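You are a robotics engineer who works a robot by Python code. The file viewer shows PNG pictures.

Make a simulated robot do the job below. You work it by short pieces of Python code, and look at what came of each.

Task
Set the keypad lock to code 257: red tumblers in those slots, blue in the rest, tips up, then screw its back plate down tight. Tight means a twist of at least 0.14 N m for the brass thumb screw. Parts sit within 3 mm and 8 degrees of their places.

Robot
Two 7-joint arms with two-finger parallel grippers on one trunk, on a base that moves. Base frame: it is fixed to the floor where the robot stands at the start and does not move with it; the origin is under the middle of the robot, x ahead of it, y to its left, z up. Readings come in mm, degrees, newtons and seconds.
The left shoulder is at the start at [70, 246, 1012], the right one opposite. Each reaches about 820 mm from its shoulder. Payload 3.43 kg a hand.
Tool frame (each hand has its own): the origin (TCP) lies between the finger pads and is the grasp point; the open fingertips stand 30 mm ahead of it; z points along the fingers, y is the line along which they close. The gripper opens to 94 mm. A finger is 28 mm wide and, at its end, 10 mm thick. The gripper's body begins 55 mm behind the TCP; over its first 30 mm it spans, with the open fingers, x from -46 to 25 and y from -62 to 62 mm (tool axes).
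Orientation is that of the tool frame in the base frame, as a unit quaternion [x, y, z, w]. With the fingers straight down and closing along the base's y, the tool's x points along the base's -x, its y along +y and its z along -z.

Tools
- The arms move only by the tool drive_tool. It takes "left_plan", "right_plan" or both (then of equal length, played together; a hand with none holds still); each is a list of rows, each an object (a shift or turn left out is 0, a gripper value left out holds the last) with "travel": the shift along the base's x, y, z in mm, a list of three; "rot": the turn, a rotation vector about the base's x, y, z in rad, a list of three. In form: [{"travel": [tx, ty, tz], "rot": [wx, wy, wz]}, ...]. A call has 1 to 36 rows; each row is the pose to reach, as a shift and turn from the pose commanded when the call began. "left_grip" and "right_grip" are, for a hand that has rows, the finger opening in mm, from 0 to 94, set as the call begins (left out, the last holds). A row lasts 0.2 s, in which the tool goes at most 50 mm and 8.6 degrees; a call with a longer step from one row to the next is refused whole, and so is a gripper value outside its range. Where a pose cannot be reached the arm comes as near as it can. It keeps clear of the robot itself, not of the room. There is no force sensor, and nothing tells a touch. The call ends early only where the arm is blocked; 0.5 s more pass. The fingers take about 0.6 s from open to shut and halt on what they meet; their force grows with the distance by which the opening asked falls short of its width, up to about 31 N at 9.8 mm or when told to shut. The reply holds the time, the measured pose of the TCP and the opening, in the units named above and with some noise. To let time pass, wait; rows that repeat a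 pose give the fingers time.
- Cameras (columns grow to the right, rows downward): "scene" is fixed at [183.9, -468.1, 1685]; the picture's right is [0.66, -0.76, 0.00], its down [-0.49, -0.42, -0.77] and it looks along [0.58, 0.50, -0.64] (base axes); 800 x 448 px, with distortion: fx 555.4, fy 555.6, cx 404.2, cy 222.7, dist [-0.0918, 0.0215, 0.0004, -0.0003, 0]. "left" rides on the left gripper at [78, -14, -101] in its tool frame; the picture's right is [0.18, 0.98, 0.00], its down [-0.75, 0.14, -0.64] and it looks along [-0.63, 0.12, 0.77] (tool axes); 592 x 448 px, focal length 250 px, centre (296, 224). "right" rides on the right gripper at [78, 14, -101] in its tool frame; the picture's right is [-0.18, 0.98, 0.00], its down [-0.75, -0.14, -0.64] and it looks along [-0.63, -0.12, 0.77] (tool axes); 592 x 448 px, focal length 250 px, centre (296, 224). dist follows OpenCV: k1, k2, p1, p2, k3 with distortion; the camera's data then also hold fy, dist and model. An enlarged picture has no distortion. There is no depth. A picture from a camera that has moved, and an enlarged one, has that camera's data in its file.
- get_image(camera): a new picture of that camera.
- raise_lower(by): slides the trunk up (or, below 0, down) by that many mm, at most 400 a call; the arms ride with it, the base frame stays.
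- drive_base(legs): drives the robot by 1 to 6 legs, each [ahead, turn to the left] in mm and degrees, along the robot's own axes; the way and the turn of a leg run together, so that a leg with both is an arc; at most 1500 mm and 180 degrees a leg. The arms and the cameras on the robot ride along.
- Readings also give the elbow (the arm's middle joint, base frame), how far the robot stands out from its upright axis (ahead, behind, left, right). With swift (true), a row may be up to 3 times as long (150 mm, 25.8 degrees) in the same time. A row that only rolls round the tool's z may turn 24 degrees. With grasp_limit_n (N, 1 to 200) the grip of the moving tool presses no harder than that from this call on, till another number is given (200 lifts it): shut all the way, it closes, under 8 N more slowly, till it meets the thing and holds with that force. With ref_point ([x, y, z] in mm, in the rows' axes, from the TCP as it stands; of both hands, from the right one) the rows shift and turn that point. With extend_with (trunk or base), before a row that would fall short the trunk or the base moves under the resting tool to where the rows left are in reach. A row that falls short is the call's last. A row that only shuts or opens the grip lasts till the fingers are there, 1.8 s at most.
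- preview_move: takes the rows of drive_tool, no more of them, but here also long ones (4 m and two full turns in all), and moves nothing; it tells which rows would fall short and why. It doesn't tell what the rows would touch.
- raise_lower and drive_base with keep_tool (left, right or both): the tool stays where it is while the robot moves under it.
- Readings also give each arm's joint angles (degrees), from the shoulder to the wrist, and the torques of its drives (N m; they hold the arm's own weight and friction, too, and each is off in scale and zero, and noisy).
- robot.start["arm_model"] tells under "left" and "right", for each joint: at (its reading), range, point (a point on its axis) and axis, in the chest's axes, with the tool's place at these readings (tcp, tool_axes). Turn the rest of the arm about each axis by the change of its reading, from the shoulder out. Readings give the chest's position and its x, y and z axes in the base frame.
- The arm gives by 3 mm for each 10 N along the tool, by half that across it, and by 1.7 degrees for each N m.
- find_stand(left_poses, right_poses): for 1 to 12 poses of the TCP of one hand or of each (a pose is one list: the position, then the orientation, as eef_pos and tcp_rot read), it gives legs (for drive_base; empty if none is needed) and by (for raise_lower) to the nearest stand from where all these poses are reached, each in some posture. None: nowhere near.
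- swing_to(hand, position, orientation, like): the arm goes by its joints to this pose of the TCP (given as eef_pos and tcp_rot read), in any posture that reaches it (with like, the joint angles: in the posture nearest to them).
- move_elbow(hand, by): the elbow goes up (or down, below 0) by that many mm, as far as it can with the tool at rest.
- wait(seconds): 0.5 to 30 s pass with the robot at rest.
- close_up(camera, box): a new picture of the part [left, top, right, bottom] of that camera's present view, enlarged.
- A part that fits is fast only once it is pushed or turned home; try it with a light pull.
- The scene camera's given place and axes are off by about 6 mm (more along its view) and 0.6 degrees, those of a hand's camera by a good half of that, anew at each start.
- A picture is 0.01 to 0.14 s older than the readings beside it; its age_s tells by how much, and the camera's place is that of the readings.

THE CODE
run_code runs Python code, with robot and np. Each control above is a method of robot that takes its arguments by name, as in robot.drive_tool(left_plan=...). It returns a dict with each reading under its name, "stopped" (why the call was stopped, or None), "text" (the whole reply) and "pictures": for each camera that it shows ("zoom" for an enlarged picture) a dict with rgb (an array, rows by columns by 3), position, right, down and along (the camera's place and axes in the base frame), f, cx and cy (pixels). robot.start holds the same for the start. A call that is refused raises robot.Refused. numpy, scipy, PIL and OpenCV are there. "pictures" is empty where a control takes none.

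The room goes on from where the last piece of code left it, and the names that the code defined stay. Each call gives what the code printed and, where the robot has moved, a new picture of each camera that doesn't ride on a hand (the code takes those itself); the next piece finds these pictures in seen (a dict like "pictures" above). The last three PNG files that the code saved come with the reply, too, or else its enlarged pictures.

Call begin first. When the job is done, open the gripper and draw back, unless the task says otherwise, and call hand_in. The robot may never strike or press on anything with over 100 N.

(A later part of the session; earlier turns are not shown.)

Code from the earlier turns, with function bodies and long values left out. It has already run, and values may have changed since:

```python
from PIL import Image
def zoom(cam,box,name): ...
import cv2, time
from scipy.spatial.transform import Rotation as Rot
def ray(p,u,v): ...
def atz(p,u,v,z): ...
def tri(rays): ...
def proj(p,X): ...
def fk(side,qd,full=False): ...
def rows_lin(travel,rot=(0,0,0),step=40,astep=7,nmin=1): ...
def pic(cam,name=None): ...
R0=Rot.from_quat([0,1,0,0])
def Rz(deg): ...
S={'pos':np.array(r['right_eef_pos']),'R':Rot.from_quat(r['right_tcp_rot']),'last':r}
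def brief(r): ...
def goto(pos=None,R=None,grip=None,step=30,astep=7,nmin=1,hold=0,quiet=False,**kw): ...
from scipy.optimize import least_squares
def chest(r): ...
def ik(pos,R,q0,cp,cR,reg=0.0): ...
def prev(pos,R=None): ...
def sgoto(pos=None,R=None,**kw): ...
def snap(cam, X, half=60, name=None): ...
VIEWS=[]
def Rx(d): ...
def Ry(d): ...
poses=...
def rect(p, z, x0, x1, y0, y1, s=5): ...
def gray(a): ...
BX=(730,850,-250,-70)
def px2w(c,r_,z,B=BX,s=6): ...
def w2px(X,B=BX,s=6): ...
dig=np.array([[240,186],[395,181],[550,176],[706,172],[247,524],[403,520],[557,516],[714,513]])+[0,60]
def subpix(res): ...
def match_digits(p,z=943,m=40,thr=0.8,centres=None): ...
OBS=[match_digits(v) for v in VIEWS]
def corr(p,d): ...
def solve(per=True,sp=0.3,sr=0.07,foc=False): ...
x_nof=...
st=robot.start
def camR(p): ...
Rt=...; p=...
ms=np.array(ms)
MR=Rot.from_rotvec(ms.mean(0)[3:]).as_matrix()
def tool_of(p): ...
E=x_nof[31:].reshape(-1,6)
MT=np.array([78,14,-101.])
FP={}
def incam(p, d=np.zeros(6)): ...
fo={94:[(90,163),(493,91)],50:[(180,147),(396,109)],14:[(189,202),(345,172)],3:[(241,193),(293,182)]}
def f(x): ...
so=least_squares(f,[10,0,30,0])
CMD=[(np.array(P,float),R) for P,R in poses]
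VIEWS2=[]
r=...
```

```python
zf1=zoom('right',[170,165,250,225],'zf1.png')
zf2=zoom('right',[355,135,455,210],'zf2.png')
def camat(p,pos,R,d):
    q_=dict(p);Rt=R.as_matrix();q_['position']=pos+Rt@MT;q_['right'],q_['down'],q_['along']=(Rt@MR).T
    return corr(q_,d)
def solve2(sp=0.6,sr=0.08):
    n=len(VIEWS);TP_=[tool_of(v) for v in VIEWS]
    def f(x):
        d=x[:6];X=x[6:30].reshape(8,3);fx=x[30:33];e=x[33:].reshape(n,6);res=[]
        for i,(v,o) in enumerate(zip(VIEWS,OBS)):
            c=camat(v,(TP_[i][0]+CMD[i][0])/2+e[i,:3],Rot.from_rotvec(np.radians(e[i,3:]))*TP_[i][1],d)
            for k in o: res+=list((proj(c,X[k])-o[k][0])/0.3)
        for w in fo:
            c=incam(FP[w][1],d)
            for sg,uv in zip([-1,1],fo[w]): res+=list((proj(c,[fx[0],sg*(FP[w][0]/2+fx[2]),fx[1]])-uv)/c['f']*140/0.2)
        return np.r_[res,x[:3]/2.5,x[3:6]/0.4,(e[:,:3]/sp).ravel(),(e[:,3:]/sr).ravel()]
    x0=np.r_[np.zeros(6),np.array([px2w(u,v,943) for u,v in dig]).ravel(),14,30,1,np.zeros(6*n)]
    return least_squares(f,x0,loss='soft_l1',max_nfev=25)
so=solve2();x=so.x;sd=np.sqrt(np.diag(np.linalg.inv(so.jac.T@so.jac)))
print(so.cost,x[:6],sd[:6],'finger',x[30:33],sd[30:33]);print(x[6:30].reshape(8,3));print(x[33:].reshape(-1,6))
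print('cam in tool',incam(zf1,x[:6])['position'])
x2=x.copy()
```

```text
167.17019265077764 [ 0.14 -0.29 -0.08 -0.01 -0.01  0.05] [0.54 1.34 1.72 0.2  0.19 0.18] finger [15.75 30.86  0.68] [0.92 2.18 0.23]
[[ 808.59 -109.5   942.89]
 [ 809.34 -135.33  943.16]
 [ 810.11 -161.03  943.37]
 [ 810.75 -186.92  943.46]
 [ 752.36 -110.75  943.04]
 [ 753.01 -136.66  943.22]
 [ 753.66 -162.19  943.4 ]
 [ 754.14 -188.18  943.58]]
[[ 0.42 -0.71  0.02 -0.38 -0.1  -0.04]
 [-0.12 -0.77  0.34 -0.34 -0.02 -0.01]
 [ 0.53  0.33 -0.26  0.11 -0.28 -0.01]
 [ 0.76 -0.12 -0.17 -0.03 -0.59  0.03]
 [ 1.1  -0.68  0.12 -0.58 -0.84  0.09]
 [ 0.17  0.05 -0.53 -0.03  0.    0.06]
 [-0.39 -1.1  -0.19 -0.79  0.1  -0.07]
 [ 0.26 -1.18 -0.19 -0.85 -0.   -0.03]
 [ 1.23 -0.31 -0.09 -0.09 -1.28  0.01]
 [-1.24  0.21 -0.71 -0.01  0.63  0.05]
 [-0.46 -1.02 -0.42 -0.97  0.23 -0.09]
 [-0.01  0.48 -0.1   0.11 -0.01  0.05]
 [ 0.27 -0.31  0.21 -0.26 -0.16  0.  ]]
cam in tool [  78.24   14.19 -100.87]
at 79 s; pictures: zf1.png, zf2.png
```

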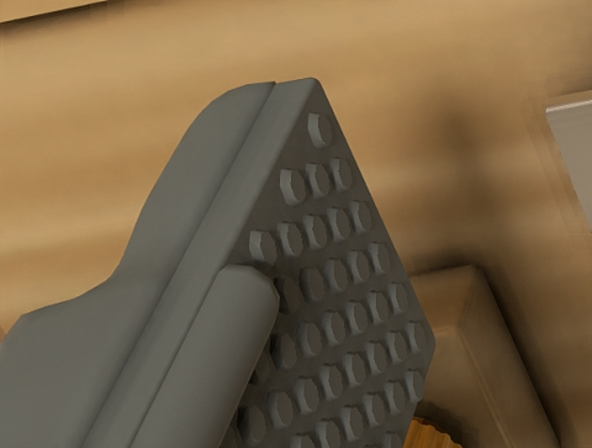

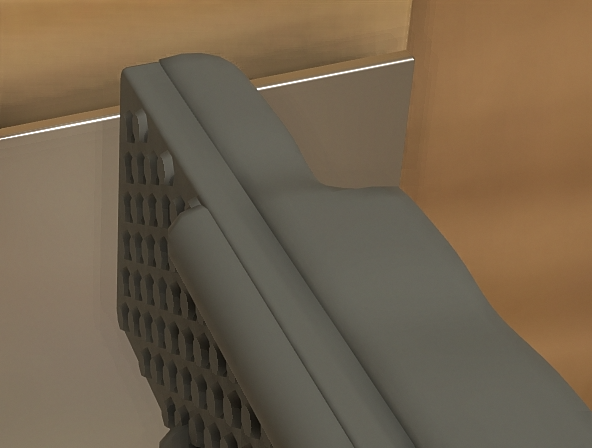

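```python
def solve3(sp=0.6,sr=0.1,usetip=True):
    n=len(VIEWS);TP_=[tool_of(v) for v in VIEWS]
    def f(x):
        d=x[:6];X=x[6:30].reshape(8,3);fx=x[30:34];e=x[34:].reshape(n,6);res=[]
        for i,(v,o) in enumerate(zip(VIEWS,OBS)):
            c=camat(v,(TP_[i][0]+CMD[i][0])/2+e[i,:3],Rot.from_rotvec(np.radians(e[i,3:]))*TP_[i][1],d)
            for k in o: res+=list((proj(c,X[k])-o[k][0])/0.3)
        for w in fo:
            c=incam(FP[w][1],d)
            for sg,uv in zip([-1,1],fo[w]): res+=list((proj(c,[fx[0]+fx[3],sg*(FP[w][0]/2+fx[2]),fx[1]])-uv)/c['f']*140/0.25)
        for z,sg,sx,uv in [(zf1,-1,1,(316,78)),(zf1,-1,-1,(435,345)),(zf2,1,1,(122,69)),(zf2,1,-1,(119,325))]:
            c=incam(z,d);res+=list((proj(c,[fx[0]*sx+fx[3],sg*(47+fx[2]),fx[1]])-uv)/c['f']*140/0.25)
        return np.r_[res,x[:3]/2.5,x[3:6]/0.4,(e[:,:3]/sp).ravel(),(e[:,3:]/sr).ravel(),(fx[1]-30)/(0.5 if usetip else 10),fx[3]/(0.3 if usetip else 10)]
    x0=np.r_[np.zeros(6),x_nof[7:31],14,30,1,0,np.zeros(6*n)]
    return least_squares(f,x0,method='lm',max_nfev=3000)
for ut in [False,True]:
    so=solve3(usetip=ut);x=so.x;sd=np.sqrt(np.diag(np.linalg.inv(so.jac.T@so.jac)))
    print(so.cost,len(so.fun),x[:6],sd[:6],'finger',x[30:34],sd[30:34]);print(x[6:30].reshape(8,3));print(x[34:].reshape(-1,6))
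    print('cam in tool',incam(zf1,x[:6])['position'])
x3=x.copy()
```

```text
18.118175778258014 312 [-0.04  2.57 -2.54 -0.06  0.21  0.26] [0.32 0.71 1.28 0.08 0.11 0.09] finger [14.04 29.26  0.96  0.11] [0.14 1.36 0.14 0.71]
[[ 807.02 -109.06  952.02]
 [ 807.75 -134.3   952.04]
 [ 808.47 -159.41  952.03]
 [ 809.03 -184.67  952.03]
 [ 752.09 -110.26  952.06]
 [ 752.7  -135.58  952.07]
 [ 753.31 -160.53  952.06]
 [ 753.75 -185.92  952.09]]
[[ 0.24 -0.59  0.41 -0.01 -0.02 -0.02]
 [ 0.15 -0.04  0.76  0.03 -0.    0.02]
 [ 0.39 -0.05 -0.22  0.02 -0.03 -0.07]
 [-0.42  0.16  0.09  0.    0.01 -0.03]
 [-0.07  0.06  0.15 -0.   -0.    0.06]
 [-0.04  0.66 -0.2   0.03 -0.    0.04]
 [-0.1  -0.39 -0.07 -0.01  0.01 -0.06]
 [ 0.05  0.22  0.   -0.    0.02 -0.02]
 [ 0.44  0.22  0.08  0.01 -0.02  0.06]
 [-0.1   0.85 -0.32  0.01  0.01 -0.01]
 [-0.68 -0.37 -0.76 -0.02  0.03  0.02]
 [-0.03 -0.29  0.4  -0.01 -0.01 -0.01]
 [ 0.16 -0.45 -0.31 -0.03 -0.01 -0.  ]]
cam in tool [  77.67   13.9  -104.6 ]
18.262886226772522 312 [-0.01  2.27 -2.05 -0.07  0.21  0.26] [0.29 0.42 0.65 0.08 0.11 0.09] finger [14.05 29.89  0.98 -0.02] [0.13 0.46 0.13 0.27]
[[ 806.99 -109.12  951.7 ]
 [ 807.71 -134.32  951.72]
 [ 808.44 -159.4   951.71]
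 [ 808.99 -184.63  951.71]
 [ 752.13 -110.31  951.74]
 [ 752.74 -135.6   951.75]
 [ 753.35 -160.52  951.75]
 [ 753.79 -185.87  951.77]]
[[ 0.23 -0.6   0.42 -0.01 -0.01 -0.02]
 [ 0.18 -0.01  0.77  0.03 -0.    0.02]
 [ 0.39 -0.09 -0.22  0.02 -0.03 -0.07]
 [-0.45  0.15  0.1   0.    0.02 -0.03]
 [-0.09  0.09  0.15 -0.   -0.    0.06]
 [-0.05  0.65 -0.18  0.03 -0.    0.04]
 [-0.09 -0.38 -0.06 -0.01  0.01 -0.06]
 [ 0.06  0.24  0.02 -0.    0.02 -0.02]
 [ 0.55  0.22  0.07  0.01 -0.02  0.06]
 [-0.19  0.84 -0.32  0.01  0.01 -0.01]
 [-0.68 -0.48 -0.78 -0.03  0.03  0.02]
 [-0.03 -0.19  0.39 -0.01 -0.01 -0.01]
 [ 0.15 -0.45 -0.36 -0.03 -0.01 -0.  ]]
cam in tool [  77.58   13.91 -104.03]
at 79 s; pictures: none, as the robot has not moved
```

```python
DC=x3[:6].copy();DIG=x3[6:30].reshape(8,3).copy();ZD=951.7
VC=[]
for i,v in enumerate(VIEWS):
    a,Ra=tool_of(v);e=x3[34:].reshape(-1,6)[i]
    VC.append(camat(v,(a+CMD[i][0])/2+e[:3],Rot.from_rotvec(np.radians(e[3:]))*Ra,DC))
def est(v):
    a,Ra=tool_of(v)
    pos=(a+v['cmd'][0]+v['read'])/3
    c=camat(v,pos,Ra,DC);c['tp']=pos;c['tR']=Ra
    return c
VC2=[est(v) for v in VIEWS2]
def cmask(rgb,col):
    a=rgb.astype(float);R,G,B=a[...,0],a[...,1],a[...,2]
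    return (B>R*0.95)&(B>G*1.08)&(B>30) if col=='b' else (R>2.3*G)&(R>50)&(B>0.55*G)
# blobs and rough triangulation
COL='brbbbrrb'
def blobs(c,col,amin=120):
    n,lab,stt,cen=cv2.connectedComponentsWithStats(cmask(c['rgb'],col).astype(np.uint8))
    return [(cen[i]+0.5,lab==i) for i in range(1,n) if stt[i,4]>amin]
for c in VC2:
    print([(col,atz(c,*b[0],945)[:2].round(1).tolist()) for col in 'br' for b in blobs(c,col)])
Image.fromarray(np.vstack([rect(VC[5],ZD,735,825,-245,-55,6),rect(VC[12],966,735,825,-245,-55,6)])).save('m.png')
```

```text
[('b', [875.5, -105.4]), ('b', [876.1, -133.2]), ('b', [876.7, -161.1]), ('r', [878.7, -189.3]), ('r', [879.6, -217.2])]
[('b', [874.5, -45.8]), ('b', [875.6, -101.2]), ('b', [876.2, -128.7]), ('b', [876.0, -155.9]), ('r', [875.0, -73.6]), ('r', [875.8, -183.4])]
[('b', [877.0, -133.6]), ('b', [877.7, -161.2]), ('r', [879.7, -189.1]), ('r', [879.5, -216.5])]
[('b', [879.2, -250.0]), ('r', [878.3, -194.6]), ('r', [878.7, -222.4])]
[('b', [885.2, -249.9]), ('r', [886.8, -222.2])]
[('b', [882.4, -103.2]), ('b', [882.8, -131.1]), ('b', [883.2, -158.7]), ('r', [884.3, -75.2]), ('r', [884.0, -186.1])]
[('b', [879.4, -103.0]), ('b', [880.0, -130.7]), ('b', [880.5, -158.3]), ('r', [878.9, -75.1]), ('r', [880.9, -185.6]), ('r', [883.6, -210.0])]
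at 79 s; pictures: m.png
```

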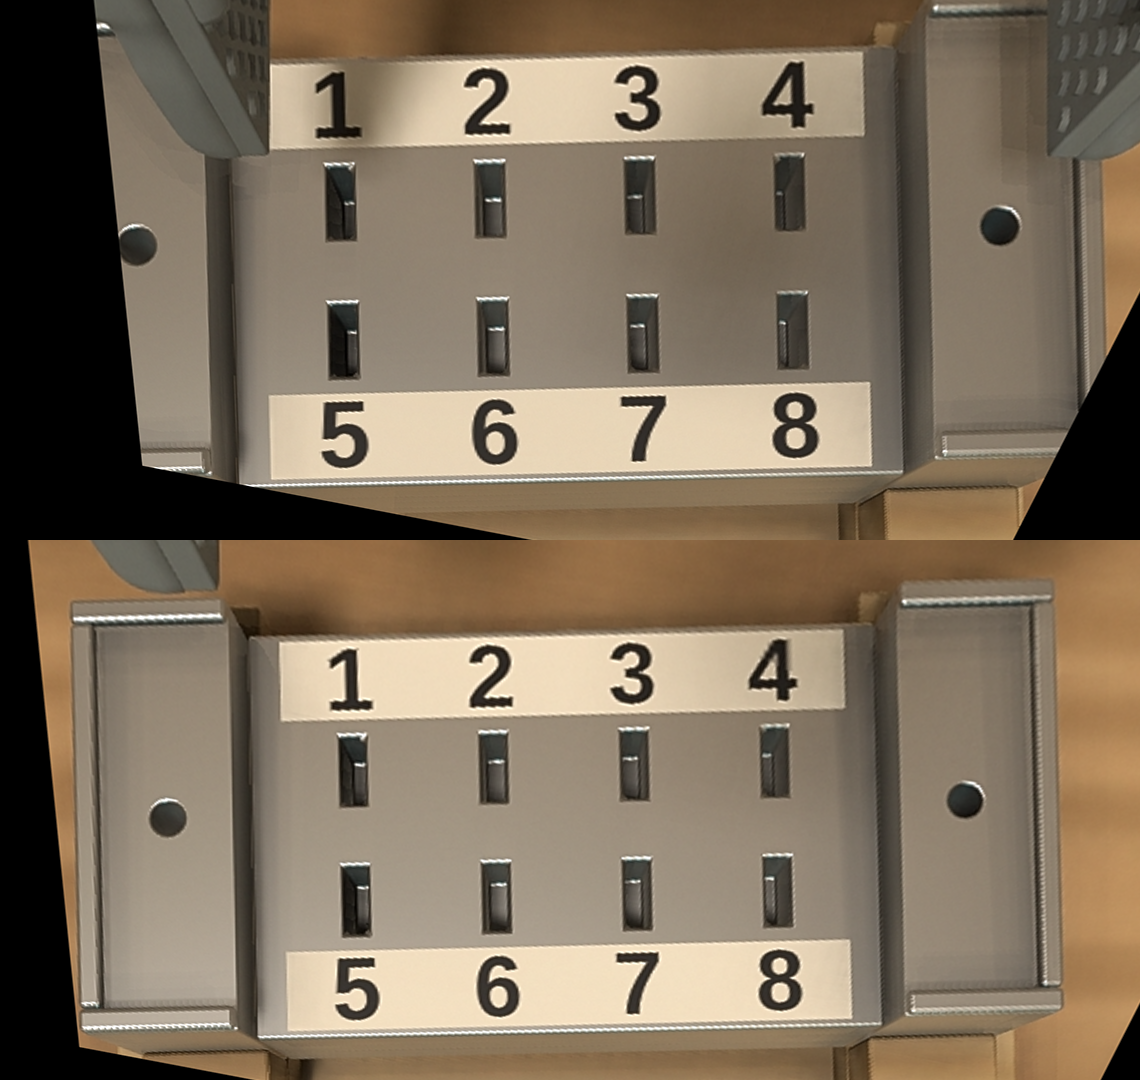

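```python
from scipy.spatial import ConvexHull
def projN(p,X):
    D=np.asarray(X,float)-np.array(p['position']);w=D@p['along']
    return np.stack([p['cx']+p['f']*(D@p['right'])/w,p['cy']+p['f']*(D@p['down'])/w],-1)
def boxpts(cx,cy,zt,h,w,t,yaw=0,R=None):
    P=np.array([[a*w/2,b*t/2,-c*h] for a in(-1,1) for b in(-1,1) for c in(0,1)])
    R=Rz(yaw) if R is None else R
    return R.apply(P)+[cx,cy,zt]
ANG=np.radians(np.arange(0,360,7.5));DIRS=np.stack([np.cos(ANG),np.sin(ANG)],1)
def support(mask):
    v,u=np.nonzero(mask);P=np.stack([u,v],1)+0.5
    return (P@DIRS.T).max(0)+0.25
TY=-47-27.9*np.arange(8);TX=880.5+0.7*np.arange(8)
ob=[]
for i,c in enumerate(VC2):
    for col in 'br':
        for cen,m in blobs(c,col):
            P=atz(c,*cen,935);k=int(np.argmin(abs(TY-P[1])))
            v,u=np.nonzero(m)
            if u.min()<2 or v.min()<2 or u.max()>589 or (i,k) in [(1,5),(6,6)]: continue
            ob.append((i,k,support(m)))
def f(x):
    zt,h,w,t,yaw=x[:5];XY=x[5:21].reshape(8,2);e=x[21:].reshape(-1,3);res=[]
    for i,k,su in ob:
        U=projN(VC2[i],boxpts(*XY[k],zt,h,w,t,yaw)-e[i]);res+=list(((U@DIRS.T).max(0)-su)/2)
    return np.r_[res,e.ravel()/0.5]
so=least_squares(f,np.r_[940,10,10,3,1,np.stack([TX,TY],1).ravel(),np.zeros(21)],method='lm');x=so.x
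print(so.cost,len(so.fun),x[:5]);print(x[5:21].reshape(8,2));print(x[21:].reshape(-1,3))
TIP=x[:5].copy();TXY=x[5:21].reshape(8,2).copy()
for i,c in enumerate(VC2):
    c['position']=c['position']+x[21:].reshape(-1,3)[i];c['tp']=c['tp']+x[21:].reshape(-1,3)[i]
print('plate hole R',tri([ray(VC2[1],746-592,389),ray(VC2[2],311,815-448),ray(VC2[3],1075-592,790-448),ray(VC2[5],790-592,1195-896)]))
print('knob top',tri([ray(VC2[1],910-592,390),ray(VC2[2],491,814-448),ray(VC2[5],989-592,1180-896)]))
print('screw tops',tri([ray(VC2[3],970-592,861-448),ray(VC2[4],383,1177-896)]),tri([ray(VC2[3],859-592,880-448),ray(VC2[4],254,1199-896)]))
print('rack end',tri([ray(VC2[3],779-592,716-448),ray(VC2[4],157,984-896)]))
# lock holes
def back(c,col,row,z,B=(735,825,-245,-55),s=6): return ray(c,*proj(c,[B[1]-row/s,B[3]-col/s,z]))
print('lock holes',tri([back(VC[5],1000,226,ZD),back(VC[12],965,800-540,966)]),tri([back(VC[5],137,245,ZD),back(VC[12],167,818-540,966)]))
Image.fromarray(np.vstack([rect(VC[i],965,735,825,-245,-55,4) for i in [2,6,7,8]])).save('m.png')
```

```text
263.42711253170063 1317 [932.61   9.58  10.6    2.7    0.83]
[[ 883.52  -41.92]
 [ 884.19  -72.  ]
 [ 884.89 -102.12]
 [ 885.38 -132.27]
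 [ 885.96 -162.36]
 [ 887.15 -192.78]
 [ 887.82 -222.78]
 [ 888.37 -252.93]]
[[-0.2   0.06  0.12]
 [ 0.77  0.37  0.3 ]
 [-0.47 -0.32  0.05]
 [ 0.5   0.13 -0.3 ]
 [-0.07 -0.12 -0.12]
 [-0.32  0.14 -0.36]
 [-0.2  -0.26  0.31]]
plate hole R (array([ 956.52, -169.95,  917.03]), [0.11, 0.37, 0.41, 0.09])
knob top (array([ 955.05, -102.89,  932.78]), [0.57, 0.42, 0.44])
screw tops (array([ 972.26, -213.96,  932.26]), [0.19, 0.19]) (array([ 969.75, -257.38,  936.93]), [0.01, 0.01])
rack end (array([ 902.61, -271.49,  918.97]), [0.47, 0.47])
lock holes (array([ 782.29, -216.52,  963.93]), [0.04, 0.04]) (array([779.54, -82.08, 963.21]), [0.08, 0.08])
at 79 s; pictures: m.png
```

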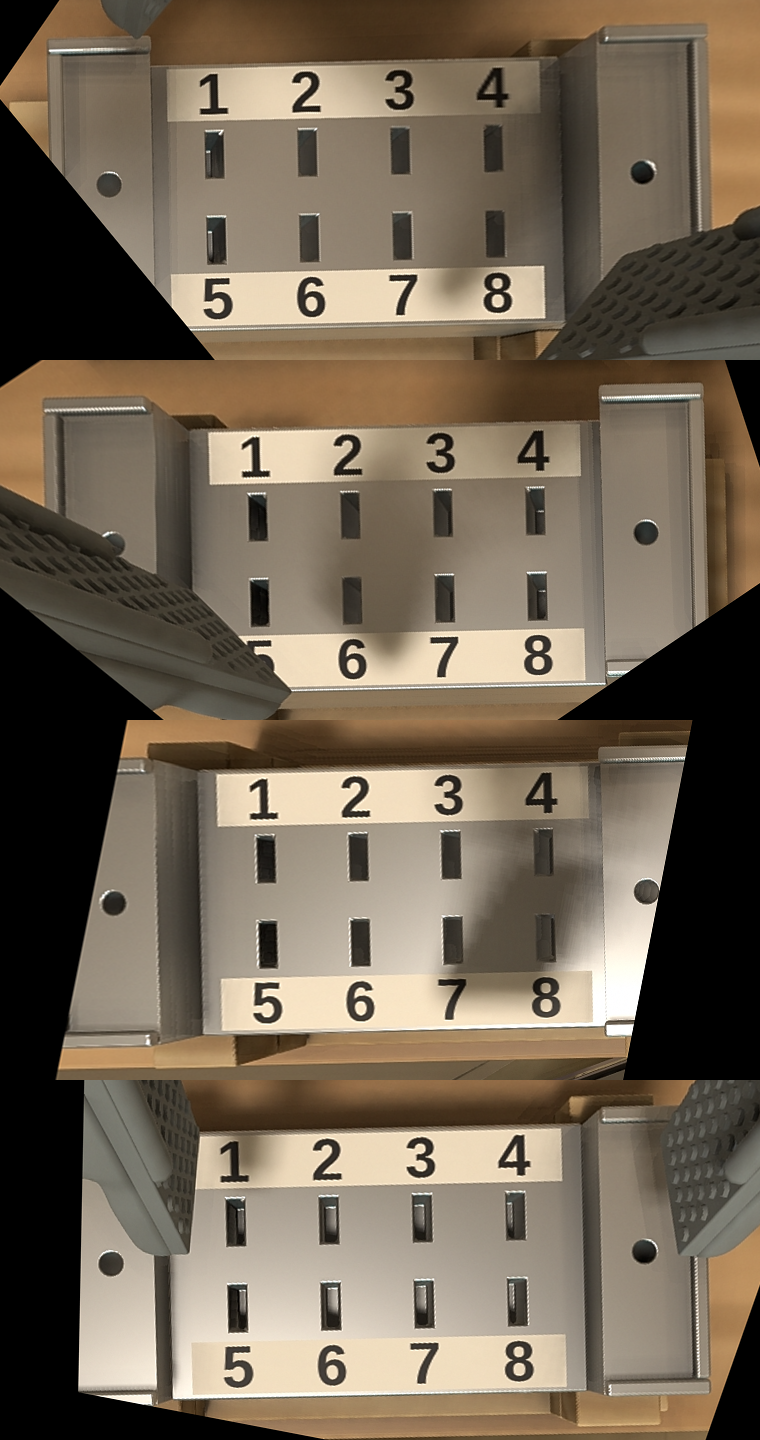

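```python
RW=Rz(1.2)*R0
def look(Xt=(6,0,30),half=50,name=None):
    # zoom around a tool-frame point; returns picture with the camera placed in the world (c) and in the tool frame (ct)
    base={'position':MT,'right':MR[:,0],'down':MR[:,1],'along':MR[:,2],'f':250.3,'cx':296,'cy':224}
    u,v=proj(corr(base,DC),Xt);hh=half*448/592;v=max(v,hh)
    z=robot.close_up(camera='right',box=[int(round(u-half)),int(round(v-hh)),int(round(u+half)),int(round(v+hh))])['pictures']['zoom']
    z['cmd']=(S['pos'].copy(),S['R']);z['read']=np.array(S['last']['right_eef_pos'])
    if name: Image.fromarray(z['rgb']).save(name)
    return est(z)
def fit_tip(c,k,free_z=False):
    col=COL[k];X=np.r_[TXY[k],TIP[0]-5];u0=proj(c,X)
    bl=blobs(c,col,300);cen,m=min(bl,key=lambda b:np.linalg.norm(b[0]-u0))
    su=support(m)
    def f(x):
        U=projN(c,boxpts(x[0],x[1],TIP[0],x[2],x[3],x[4],x[5]))
        return np.r_[((U@DIRS.T).max(0)-su)/2,(x[2]-TIP[1])/0.3,(x[3]-10.2)/0.3,(x[4]-2.9)/0.3,(x[5]-1.2)/1.5]
    so=least_squares(f,[*TXY[k],TIP[1],10.2,2.9,1.2],loss='soft_l1')
    x=so.x;loc=c['tR'].inv().apply(np.r_[x[:2],TIP[0]]-c['tp'])
    return loc,x,so.cost
k=3
r=sgoto([TXY[k][0]+6,TXY[k][1],1000],RW,grip=18)
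r=sgoto([TXY[k][0]+6,TXY[k][1],970],RW,step=10,hold=1)
c=look((6,0,40),50,'a.png');print(fit_tip(c,k),c['tp'])
```

```text
t 79.7 pos [892.3, -132.1, 999.9] cmd [ 891.4 -132.3 1000. ] rot [-0.11  0.11  1.26] w 17.7 q [134.2, 37.4, 37.7, 93.9, -31.6, -82.9, 76.6] stop None
t 80.9 pos [891.7, -131.5, 969.1] cmd [ 891.4 -132.3  970. ] rot [-0.11  0.11  1.26] w 17.7 q [130.7, 37.9, 37.7, 94.6, -35.7, -79.1, 76.3] stop None
(array([ 6.17, -0.14, 37.05]), array([ 885.26, -131.66,    9.74,   11.05,    3.05,    0.79]), np.float64(4.920305958655447)) [ 891.52 -131.37  969.64]
at 81 s; pictures: scene, a.png
```

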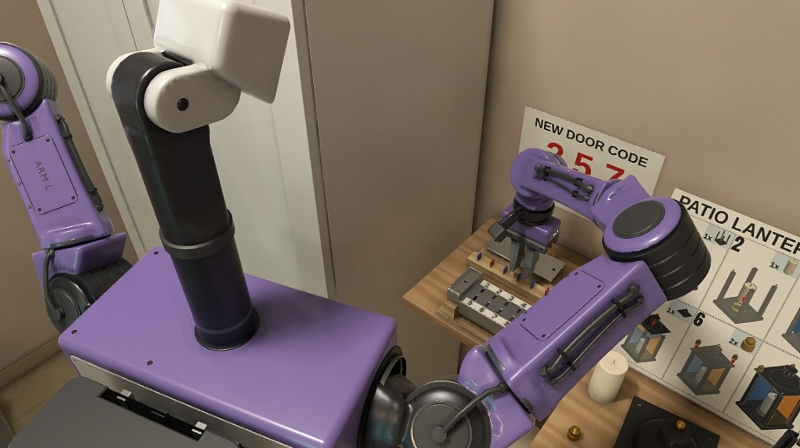

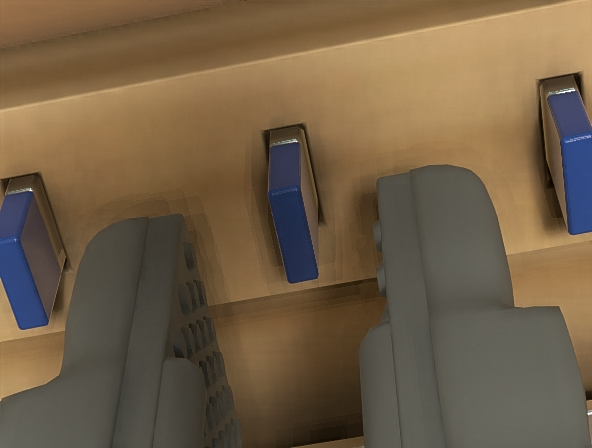

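```python
r=goto(S['pos']+[0,0,-14.2],step=5,hold=1)
c=look((6,0,35),50,'a.png');loc,x,cost=fit_tip(c,k);print(loc,x,cost,c['tp'])
zs=snap('scene',np.r_[TXY[k],935],30,'zs.png')
```

```text
t 81.9 pos [891.7, -129.9, 954.7] cmd [ 891.4 -132.3  955.8] rot [-0.11  0.11  1.26] w 17.7 q [129.3, 37.6, 37.2, 94.7, -37.1, -76.9, 75.9] stop None
[ 6.37 -0.34 22.89] [ 885.   -131.74    9.76   11.12    3.07    1.01] 5.4370422456523135 [ 891.42 -131.24  955.48]
at 82 s; pictures: scene, a.png, zs.png
```

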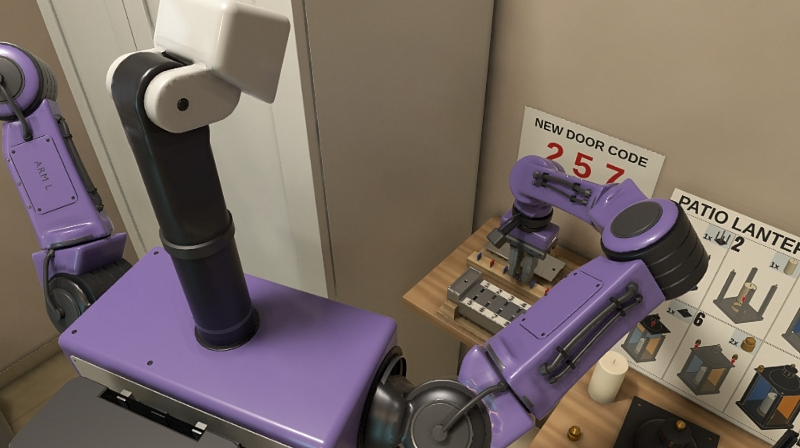

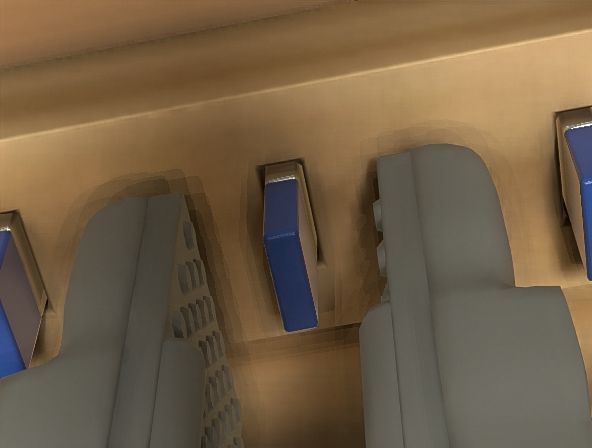

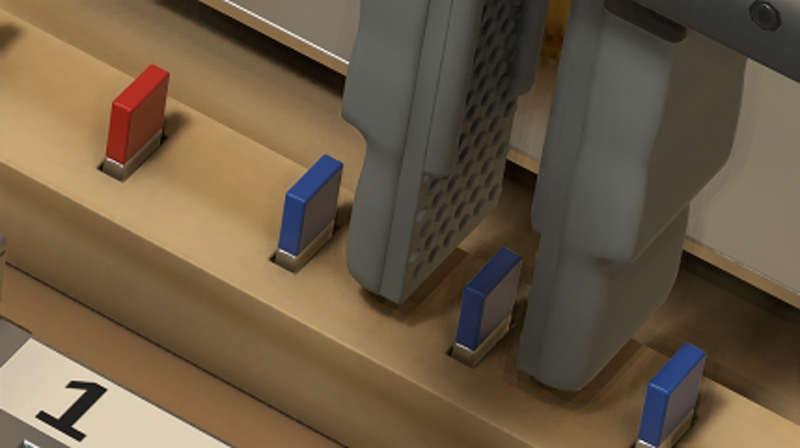

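```python
r=goto(S['pos']+[0,-0.3,0],hold=1,quiet=True)
r=goto(grip=0,grasp_limit_n=18,hold=5)
c0=look((6,0,35),50)
r=goto(S['pos']+[0,0,25],step=4,hold=1)
c1=look((6,0,35),50)
Image.fromarray(np.hstack([c0['rgb'],c1['rgb']])).save('a.png')
zs=snap('scene',np.r_[TXY[k],945],30,'zs.png')
```

```text
t 84.3 pos [892.3, -132.0, 955.9] cmd [ 891.4 -132.6  955.8] rot [-0.11  0.23  1.26] w 2.7 q [129.4, 37.6, 37.1, 94.5, -36.9, -77.0, 75.7] stop None
t 86.1 pos [892.1, -132.4, 980.5] cmd [ 891.4 -132.6  980.8] rot [-0.11  0.11  1.26] w 2.7 q [132.4, 37.5, 37.0, 94.3, -33.8, -80.1, 75.8] stop None
at 86 s; pictures: scene, a.png, zs.png
```

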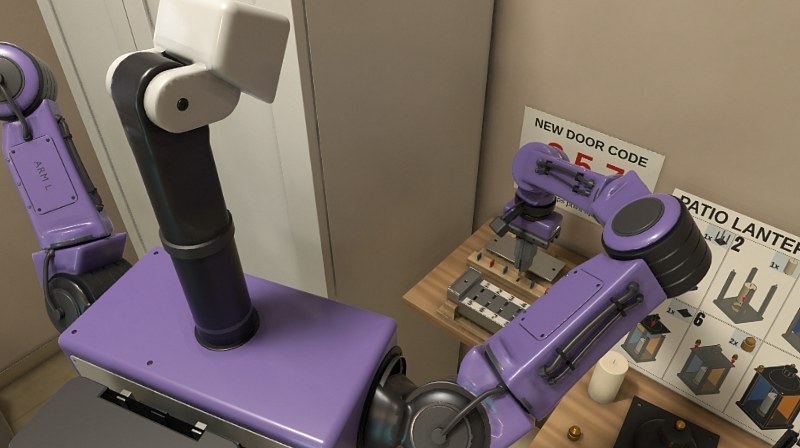

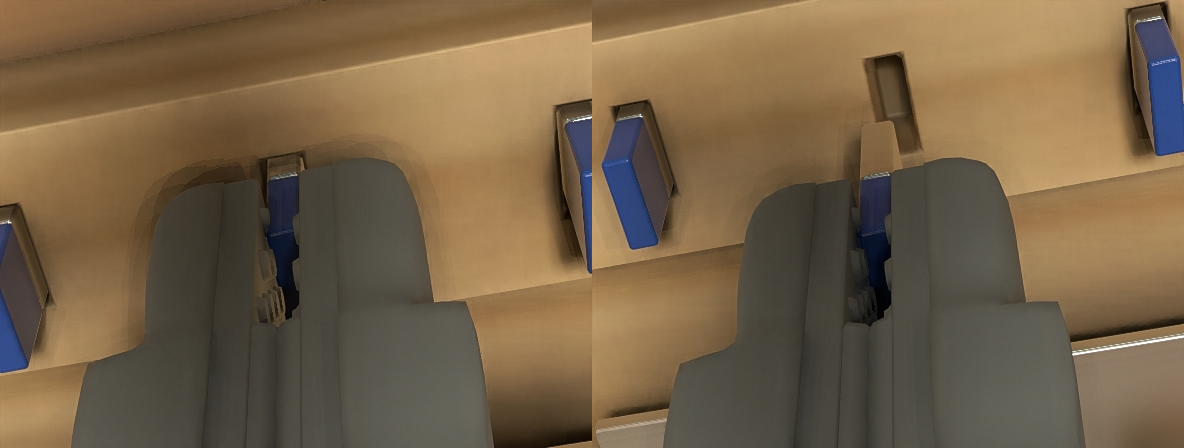

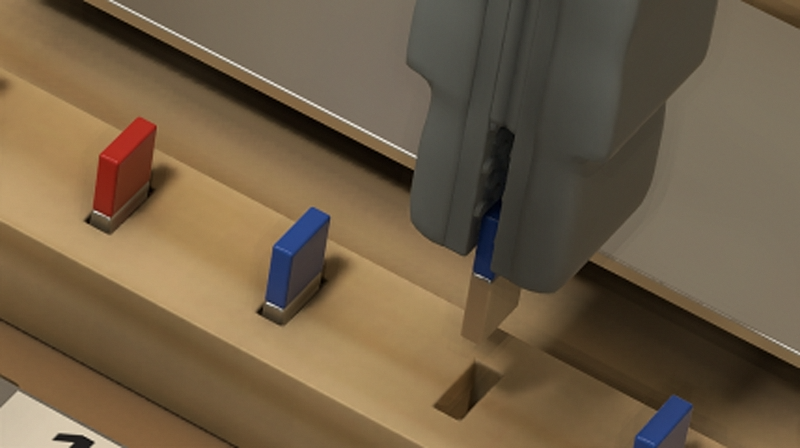

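```python
ct=incam(c1,DC)
def atx(p,u,v,x):
    o,d=ray(p,u,v); return o+d*(x-o[0])/d[0]
for uv in [(283,233),(284,177),(285,123)]: print(atx(ct,*uv,11.87))
# slot centres from the calibrated views
SL=np.array([[825-r_/6,-55-c_/6] for c_,r_ in [(341,201),(490.3,198),(639.7,195),(789.5,191.5),(343.5,339),(493,336),(642.7,333),(792.5,330)]])
print(SL)
# digit templates at the right height
refc=np.log(gray(rect(VC[5],ZD,*BX,6))+10)
DPX=np.array([np.round(w2px(X)) for X in DIG]).astype(int)
TP2=[refc[v-40:v+41,u-34:u+35] for u,v in DPX]
DW=np.array([px2w(u,v,ZD) for u,v in DPX])
def localize(c,m=25,thr=0.9):
    g=np.log(gray(rect(c,ZD,*BX,6))+10);ob={}
    for k,(u,v) in enumerate(DPX):
        U=projN(c,[DW[k]+[a,b,0] for a in(-7,7) for b in(-6,6)])
        if U.min()<0 or U[:,0].max()>592 or U[:,1].max()>448: continue
        res=cv2.matchTemplate(g[v-40-m:v+41+m,u-34-m:u+35+m],TP2[k],cv2.TM_CCOEFF_NORMED)
        mx,cc,rr=subpix(res)
        if mx>thr: ob[k]=proj(c,px2w(u-m+cc,v-m+rr,ZD))
    def f(e):
        cc=camat(c,c['tp']+e[:3],Rot.from_rotvec(np.radians(e[3:]))*c['tR'],DC)
        return np.r_[np.concatenate([(proj(cc,DW[k])-ob[k])/0.3 for k in ob]),e[:3]/1.0,e[3:]/0.08]
    so=least_squares(f,np.zeros(6),method='lm');e=so.x
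    pos=c['tp']+e[:3];R=Rot.from_rotvec(np.radians(e[3:]))*c['tR']
    cc=camat(c,pos,R,DC);cc['tp']=pos;cc['tR']=R;cc['n']=[k+1 for k in ob];cc['cost']=so.cost
    return cc
slot=6
r=sgoto(S['pos']*[1,1,0]+[0,0,1030],RW,step=25)
r=sgoto([SL[slot-1][0]+6.3,SL[slot-1][1],1030],RW,step=30)
r=sgoto([SL[slot-1][0]+6.3,SL[slot-1][1],1004],RW,step=10,hold=1)
c=localize(look((25,0,48),90,'a.png'));print(c['tp'],np.degrees((c['tR']*R0.inv()).as_rotvec()),c['n'],c['cost'])
```

```text
[11.87 -0.02 22.16]
[11.87 -0.01 33.87]
[11.87  0.01 46.67]
[[ 791.5  -111.83]
 [ 792.   -136.72]
 [ 792.5  -161.62]
 [ 793.08 -186.58]
 [ 768.5  -112.25]
 [ 769.   -137.17]
 [ 769.5  -162.12]
 [ 770.   -187.08]]
t 87.0 pos [892.0, -132.5, 1030.5] cmd [ 891.4 -132.6 1030. ] rot [-0.11  0.23  1.26] w 2.7 q [137.2, 37.4, 38.1, 92.9, -28.0, -87.2, 77.1] stop None
t 88.3 pos [774.4, -137.5, 1029.6] cmd [ 775.3 -137.2 1030. ] rot [-0.11  0.11  1.26] w 2.7 q [151.1, 45.2, 35.4, 120.0, -32.5, -83.4, 91.5] stop None
t 89.4 pos [775.0, -136.2, 1003.3] cmd [ 775.3 -137.2 1004. ] rot [-0.11  0.23  1.26] w 2.7 q [148.4, 44.6, 34.1, 120.8, -36.7, -79.1, 90.9] stop None
[ 775.2  -136.52 1003.86] [0.04 0.11 1.01] [5, 6, 7, 8] 0.3772078465630466
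at 89 s; pictures: scene, a.png
```

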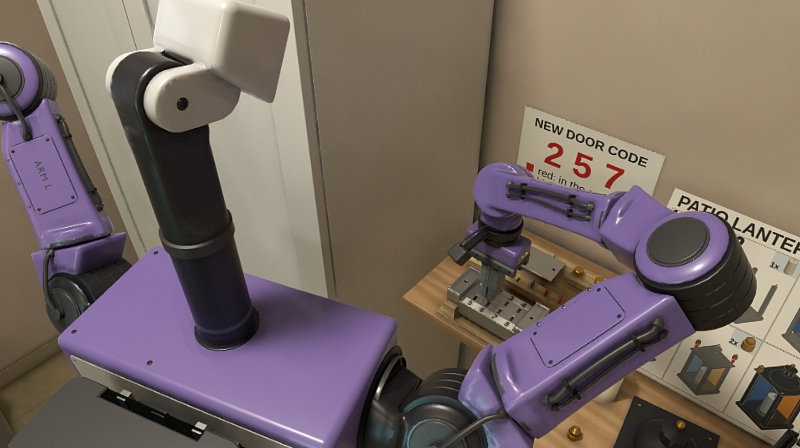

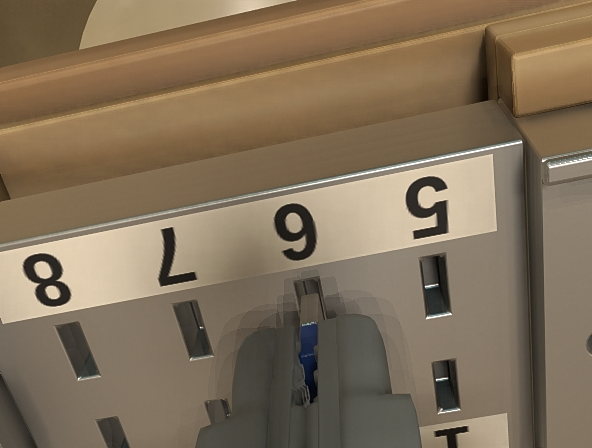

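```python
def blade_err(c,slot,off):
    B=c['tp']+c['tR'].apply([off[0],off[1],46.7])
    return np.r_[SL[slot-1]-B[:2],B[2]-ZD]
off=(6.37,0)
e=blade_err(c,slot,off);print(e)
r=goto(S['pos']+[e[0],e[1],-(e[2]-1.5)],step=3,hold=1)
c=localize(look((25,0,48),90));e=blade_err(c,slot,off);print(e,c['n'],c['cost'])
c2=look((10,0,42),40,'a.png')
zs=snap('scene',np.r_[SL[slot-1],955],25,'zs.png')
```

```text
[ 0.26 -0.56  5.47]
t 90.1 pos [775.5, -137.6, 1000.1] cmd [ 775.6 -137.7 1000. ] rot [0.   0.11 1.26] w 2.7 q [148.2, 44.9, 33.8, 121.0, -37.3, -78.6, 90.8] stop None
[-0.07  0.79  2.09] [5, 6, 7, 8] 0.8368064993204195
at 90 s; pictures: scene, a.png, zs.png
```

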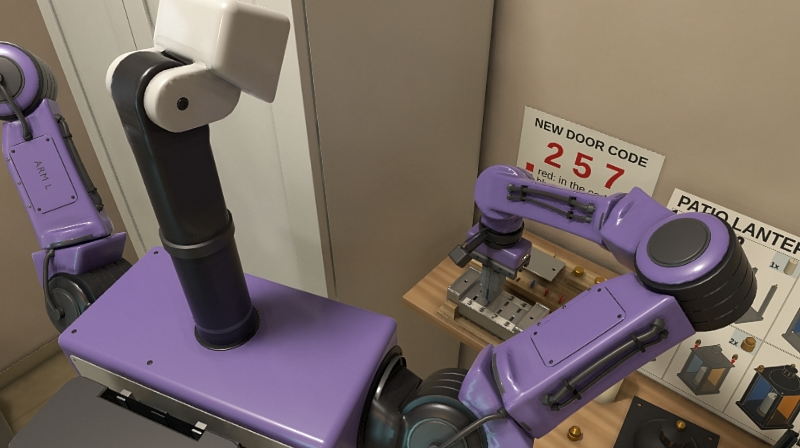

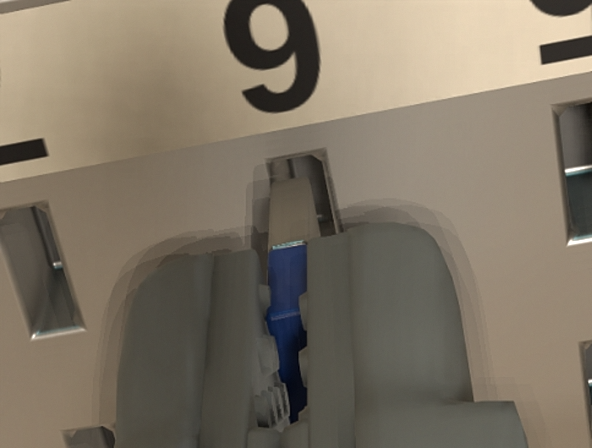

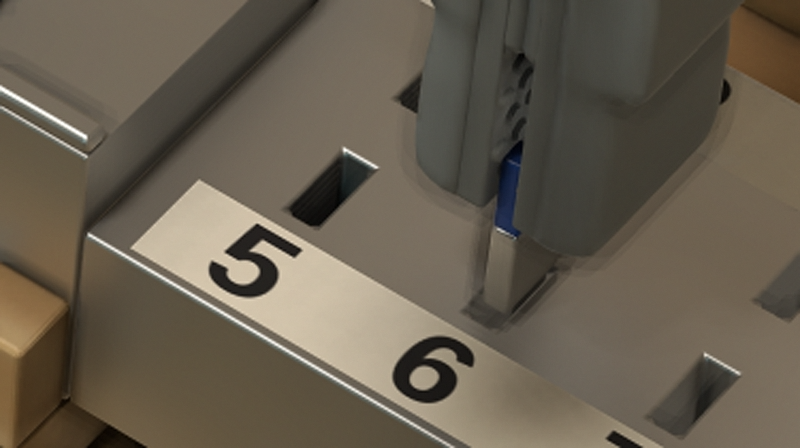

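```python
def meas(slot,off):
    c=localize(look((25,0,48),90));e=blade_err(c,slot,off);print('  err',e,'true-cmd',c['tp']-S['pos'],c['n'],round(c['cost'],1));return c,e
c,e=meas(slot,off)
robot.wait(seconds=1)
c,e=meas(slot,off)
for it in range(3):
    if np.abs(e[:2]).max()<0.25: break
    r=goto(S['pos']+[0.7*e[0],0.7*e[1],0],hold=2,quiet=True)
    c,e=meas(slot,off)
c2=look((10,0,42),40,'a.png')
```

```text
err [-0.07  0.79  2.09] true-cmd [-0.03 -0.16  0.46] [5, 6, 7, 8] 0.8
  err [-0.    0.65  1.94] true-cmd [-0.09  0.    0.3 ] [5, 6, 7, 8] 0.6
  err [-0.01  0.66  1.95] true-cmd [-0.08 -0.46  0.31] [5, 6, 7, 8] 0.8
  err [-0.01  0.66  1.97] true-cmd [-0.08 -0.92  0.33] [5, 6, 7, 8] 0.9
  err [-0.18 -1.04  1.83] true-cmd [0.01 0.46 0.2 ] [5, 6, 7, 8] 0.3
at 93 s; pictures: scene, a.png
```

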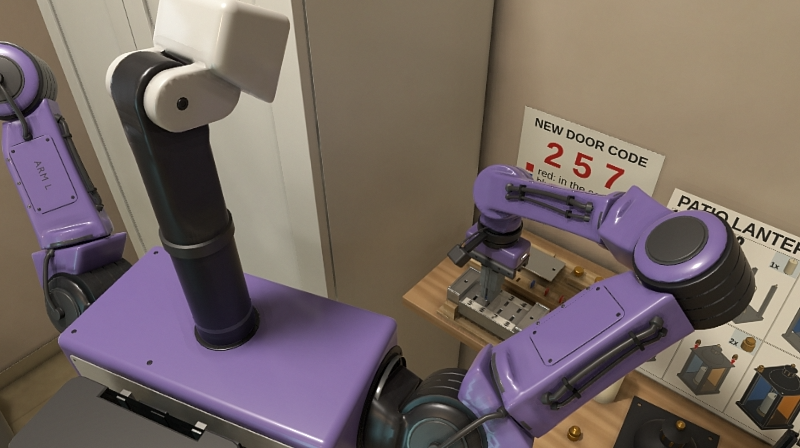

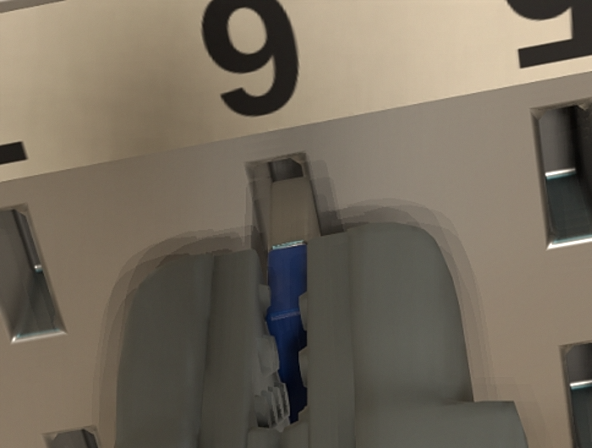

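```python
def via(target,up=4,hold=2,R=None):
    target=np.array(target,float);d=target-S['pos'];R=S['R'] if R is None else R
    w=(R*S['R'].inv()).as_rotvec().tolist()
    rows=[{'travel':(d+[0,0,up]).tolist(),'rot':w}]*2+[{'travel':(d+[0,0,up/2]).tolist(),'rot':w}]+[{'travel':d.tolist(),'rot':w}]*(1+hold)
    r=robot.drive_tool(right_plan=rows);S['pos']=target;S['R']=R;S['last']=r
    if r['stopped'] or 'short' in r['text']: print('!!!',r['text'])
    return r
for it in range(4):
    if np.abs(e[:2]).max()<0.3: break
    via(S['pos']+[0.8*e[0],0.8*e[1],0])
    c,e=meas(slot,off)
c2=look((10,0,42),40,'a.png')
```

```text
err [-0.07  0.15  2.51] true-cmd [0.15 0.02 0.87] [5, 6, 7, 8] 0.5
at 94 s; pictures: scene, a.png
```

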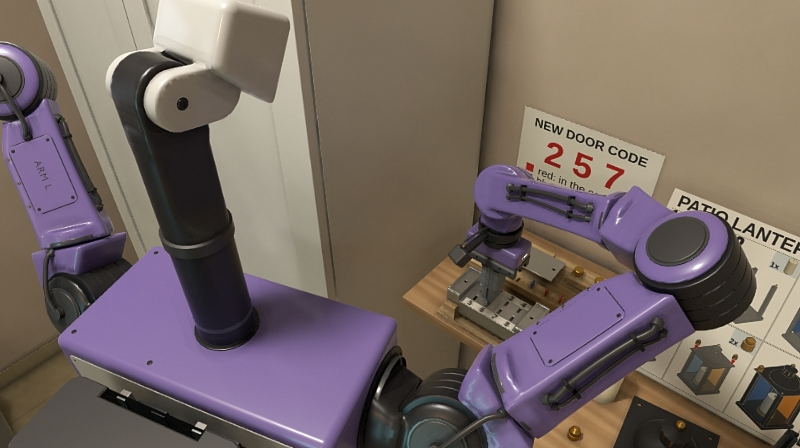

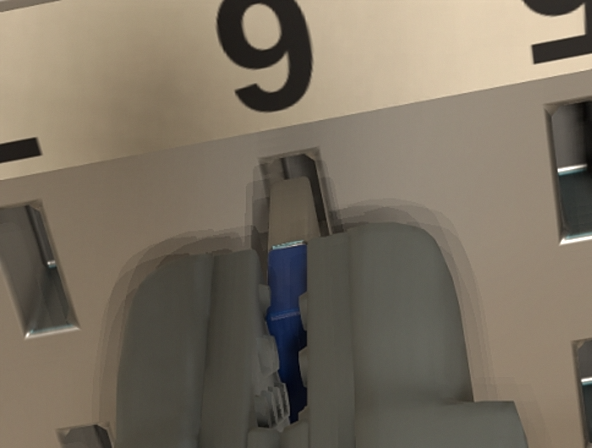

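```python
ims=[]
for dz in [5,5,4]:
    r=goto(S['pos']+[0,0,-dz],step=2,hold=2,quiet=True)
    c,e=meas(slot,off);print(r['right_joint torques'])
    ims.append(look((10,0,42),40)['rgb'])
    if (c['tp']-S['pos'])[2]>1.6: break
Image.fromarray(np.hstack(ims)).save('a.png')
zs=snap('scene',np.r_[SL[slot-1],955],25,'zs.png')
```

```text
err [-0.14  0.07 -3.32] true-cmd [0.17 0.12 0.05] [5, 6, 7] 0.1
[8.25, -2.23, 6.7, -5.22, -0.14, 0.09, -0.04]
  err [-0.09 -0.42 -8.48] true-cmd [ 0.15  0.57 -0.12] [5, 6, 7] 0.2
[8.33, -2.54, 6.92, -4.72, 0.0, 0.13, 0.02]
  err [ -0.06  -0.41 -12.28] true-cmd [0.1  0.58 0.08] [5, 6, 7] 0.2
[8.08, -2.75, 6.55, -4.27, -0.01, 0.24, 0.0]
at 98 s; pictures: scene, a.png, zs.png
```

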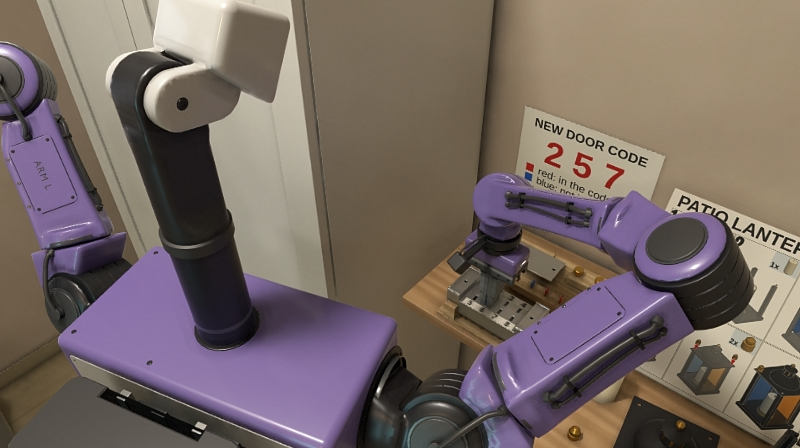

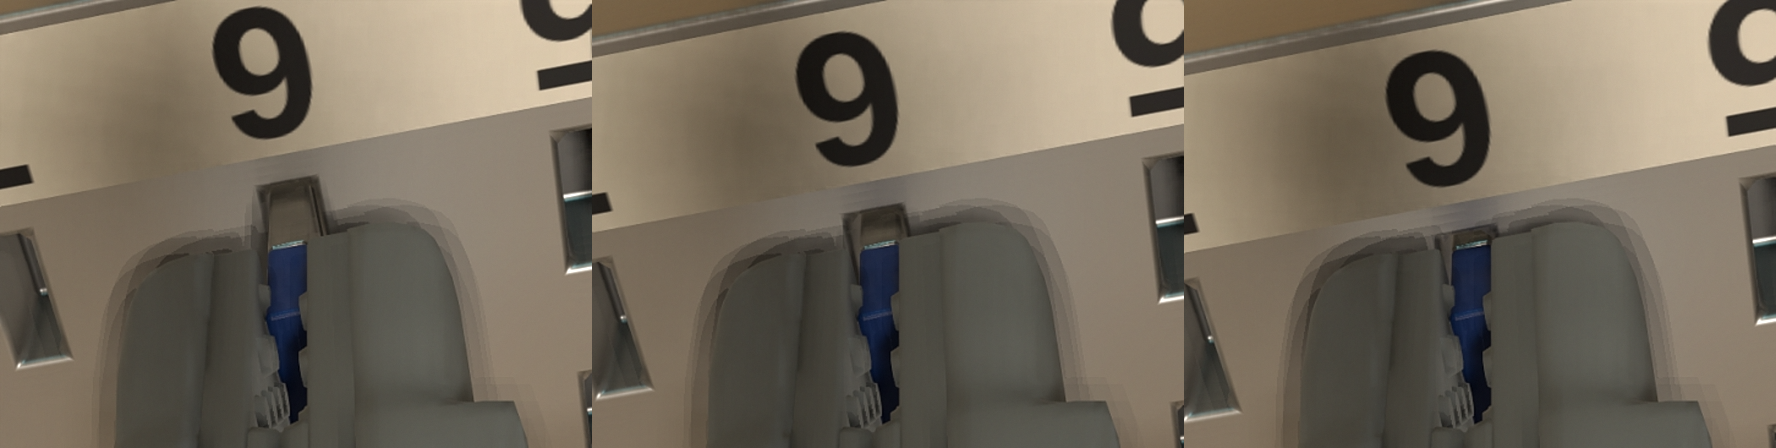

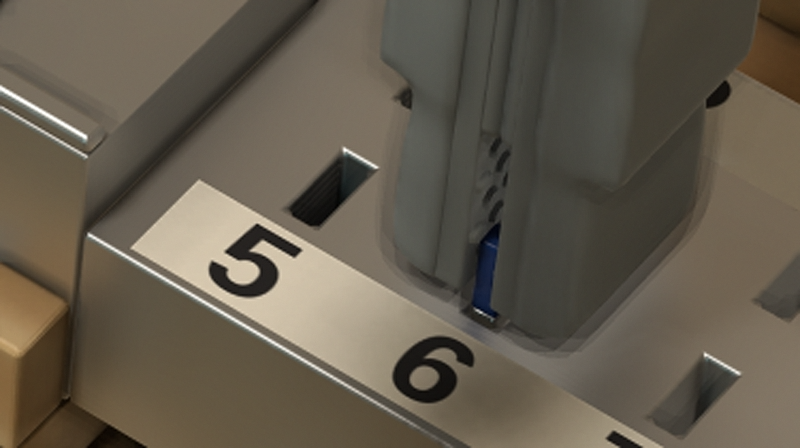

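```python
r=goto(S['pos']+[0,0,-2.2],step=2,hold=2,quiet=True)
c,e=meas(slot,off);print(r['right_joint torques'])
a=look((10,0,42),40)['rgb']
Image.fromarray(a).save('a.png')
```

```text
err [ -0.06  -0.42 -12.32] true-cmd [0.06 0.61 2.25] [5, 6, 7] 0.8
[7.1, -3.12, 5.72, -3.59, 0.25, 0.22, -0.05]
at 98 s; pictures: scene, a.png
```

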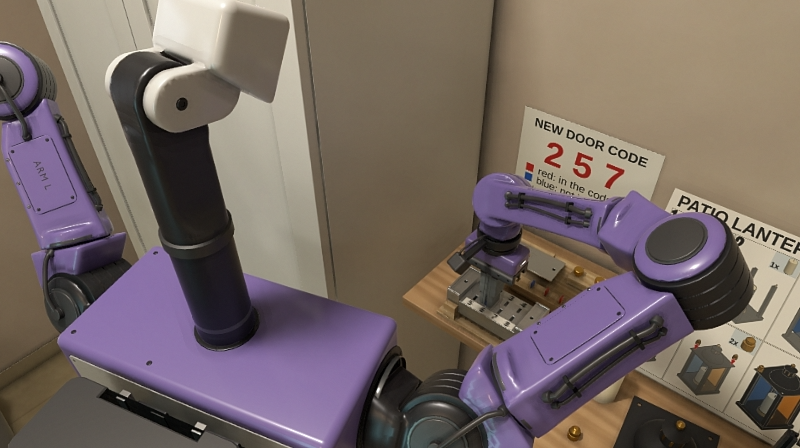

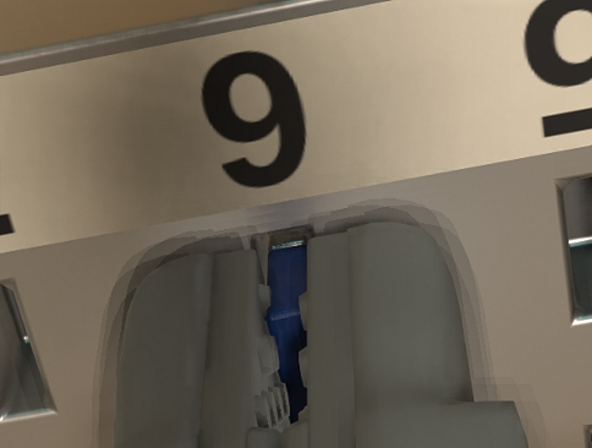

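```python
r=goto(S['pos']+[0,0,2.0],step=2,hold=1,quiet=True)
r=goto(grip=10,hold=4)
r=goto(S['pos']+[0,0,30],step=6,hold=0)
r=goto(S['pos']*[1,1,0]+[0,0,1020],grip=60,hold=2)
def lookw(X,half=60):
    z=snap('right',X,half);z['cmd']=(S['pos'].copy(),S['R']);z['read']=np.array(S['last']['right_eef_pos'])
    return est(z)
def lookloc(X,half=35):
    c=localize(lookw([780,-149,ZD],115));z=lookw(X,half)
    z=camat(z,c['tp'],c['tR'],DC);z['tp']=c['tp'];z['tR']=c['tR'];print(c['n'],round(c['cost'],1),c['tp']-S['pos'])
    return z
va=[]
for P,R in [([780,-150,1010],RW),([835,-165,1010],RW),([745,-150,1020],Ry(-15)*RW)]:
    sgoto(P,R,hold=2,quiet=True)
    va.append(lookloc([772,-150,955],45))
Image.fromarray(np.hstack([v['rgb'] for v in va])).save('a.png')
```

```text
t 100.3 pos [776.3, -136.9, 984.8] cmd [ 775.4 -137.2  985.8] rot [-0.11  0.11  1.26] w 9.0 q [145.9, 44.7, 33.9, 121.2, -40.0, -76.6, 91.2] stop None
t 101.7 pos [776.1, -136.6, 1015.5] cmd [ 775.4 -137.2 1015.8] rot [-0.11  0.11  1.26] w 9.0 q [149.9, 44.5, 34.3, 120.3, -34.7, -80.5, 90.7] stop None
t 102.3 pos [775.8, -137.1, 1020.2] cmd [ 775.4 -137.2 1020. ] rot [-0.11  0.11  1.38] w 59.6 q [150.5, 44.4, 34.3, 120.1, -33.8, -81.3, 90.6] stop None
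[2, 3, 4, 5, 6, 7, 8] 0.6 [-0.41  0.33 -1.33]
[1, 2, 3, 4] 0.6 [-0.27 -0.   -0.23]
[2, 3, 4, 5, 6, 7, 8] 0.4 [ 0.66  0.13 -0.78]
at 106 s; pictures: scene, a.png
```

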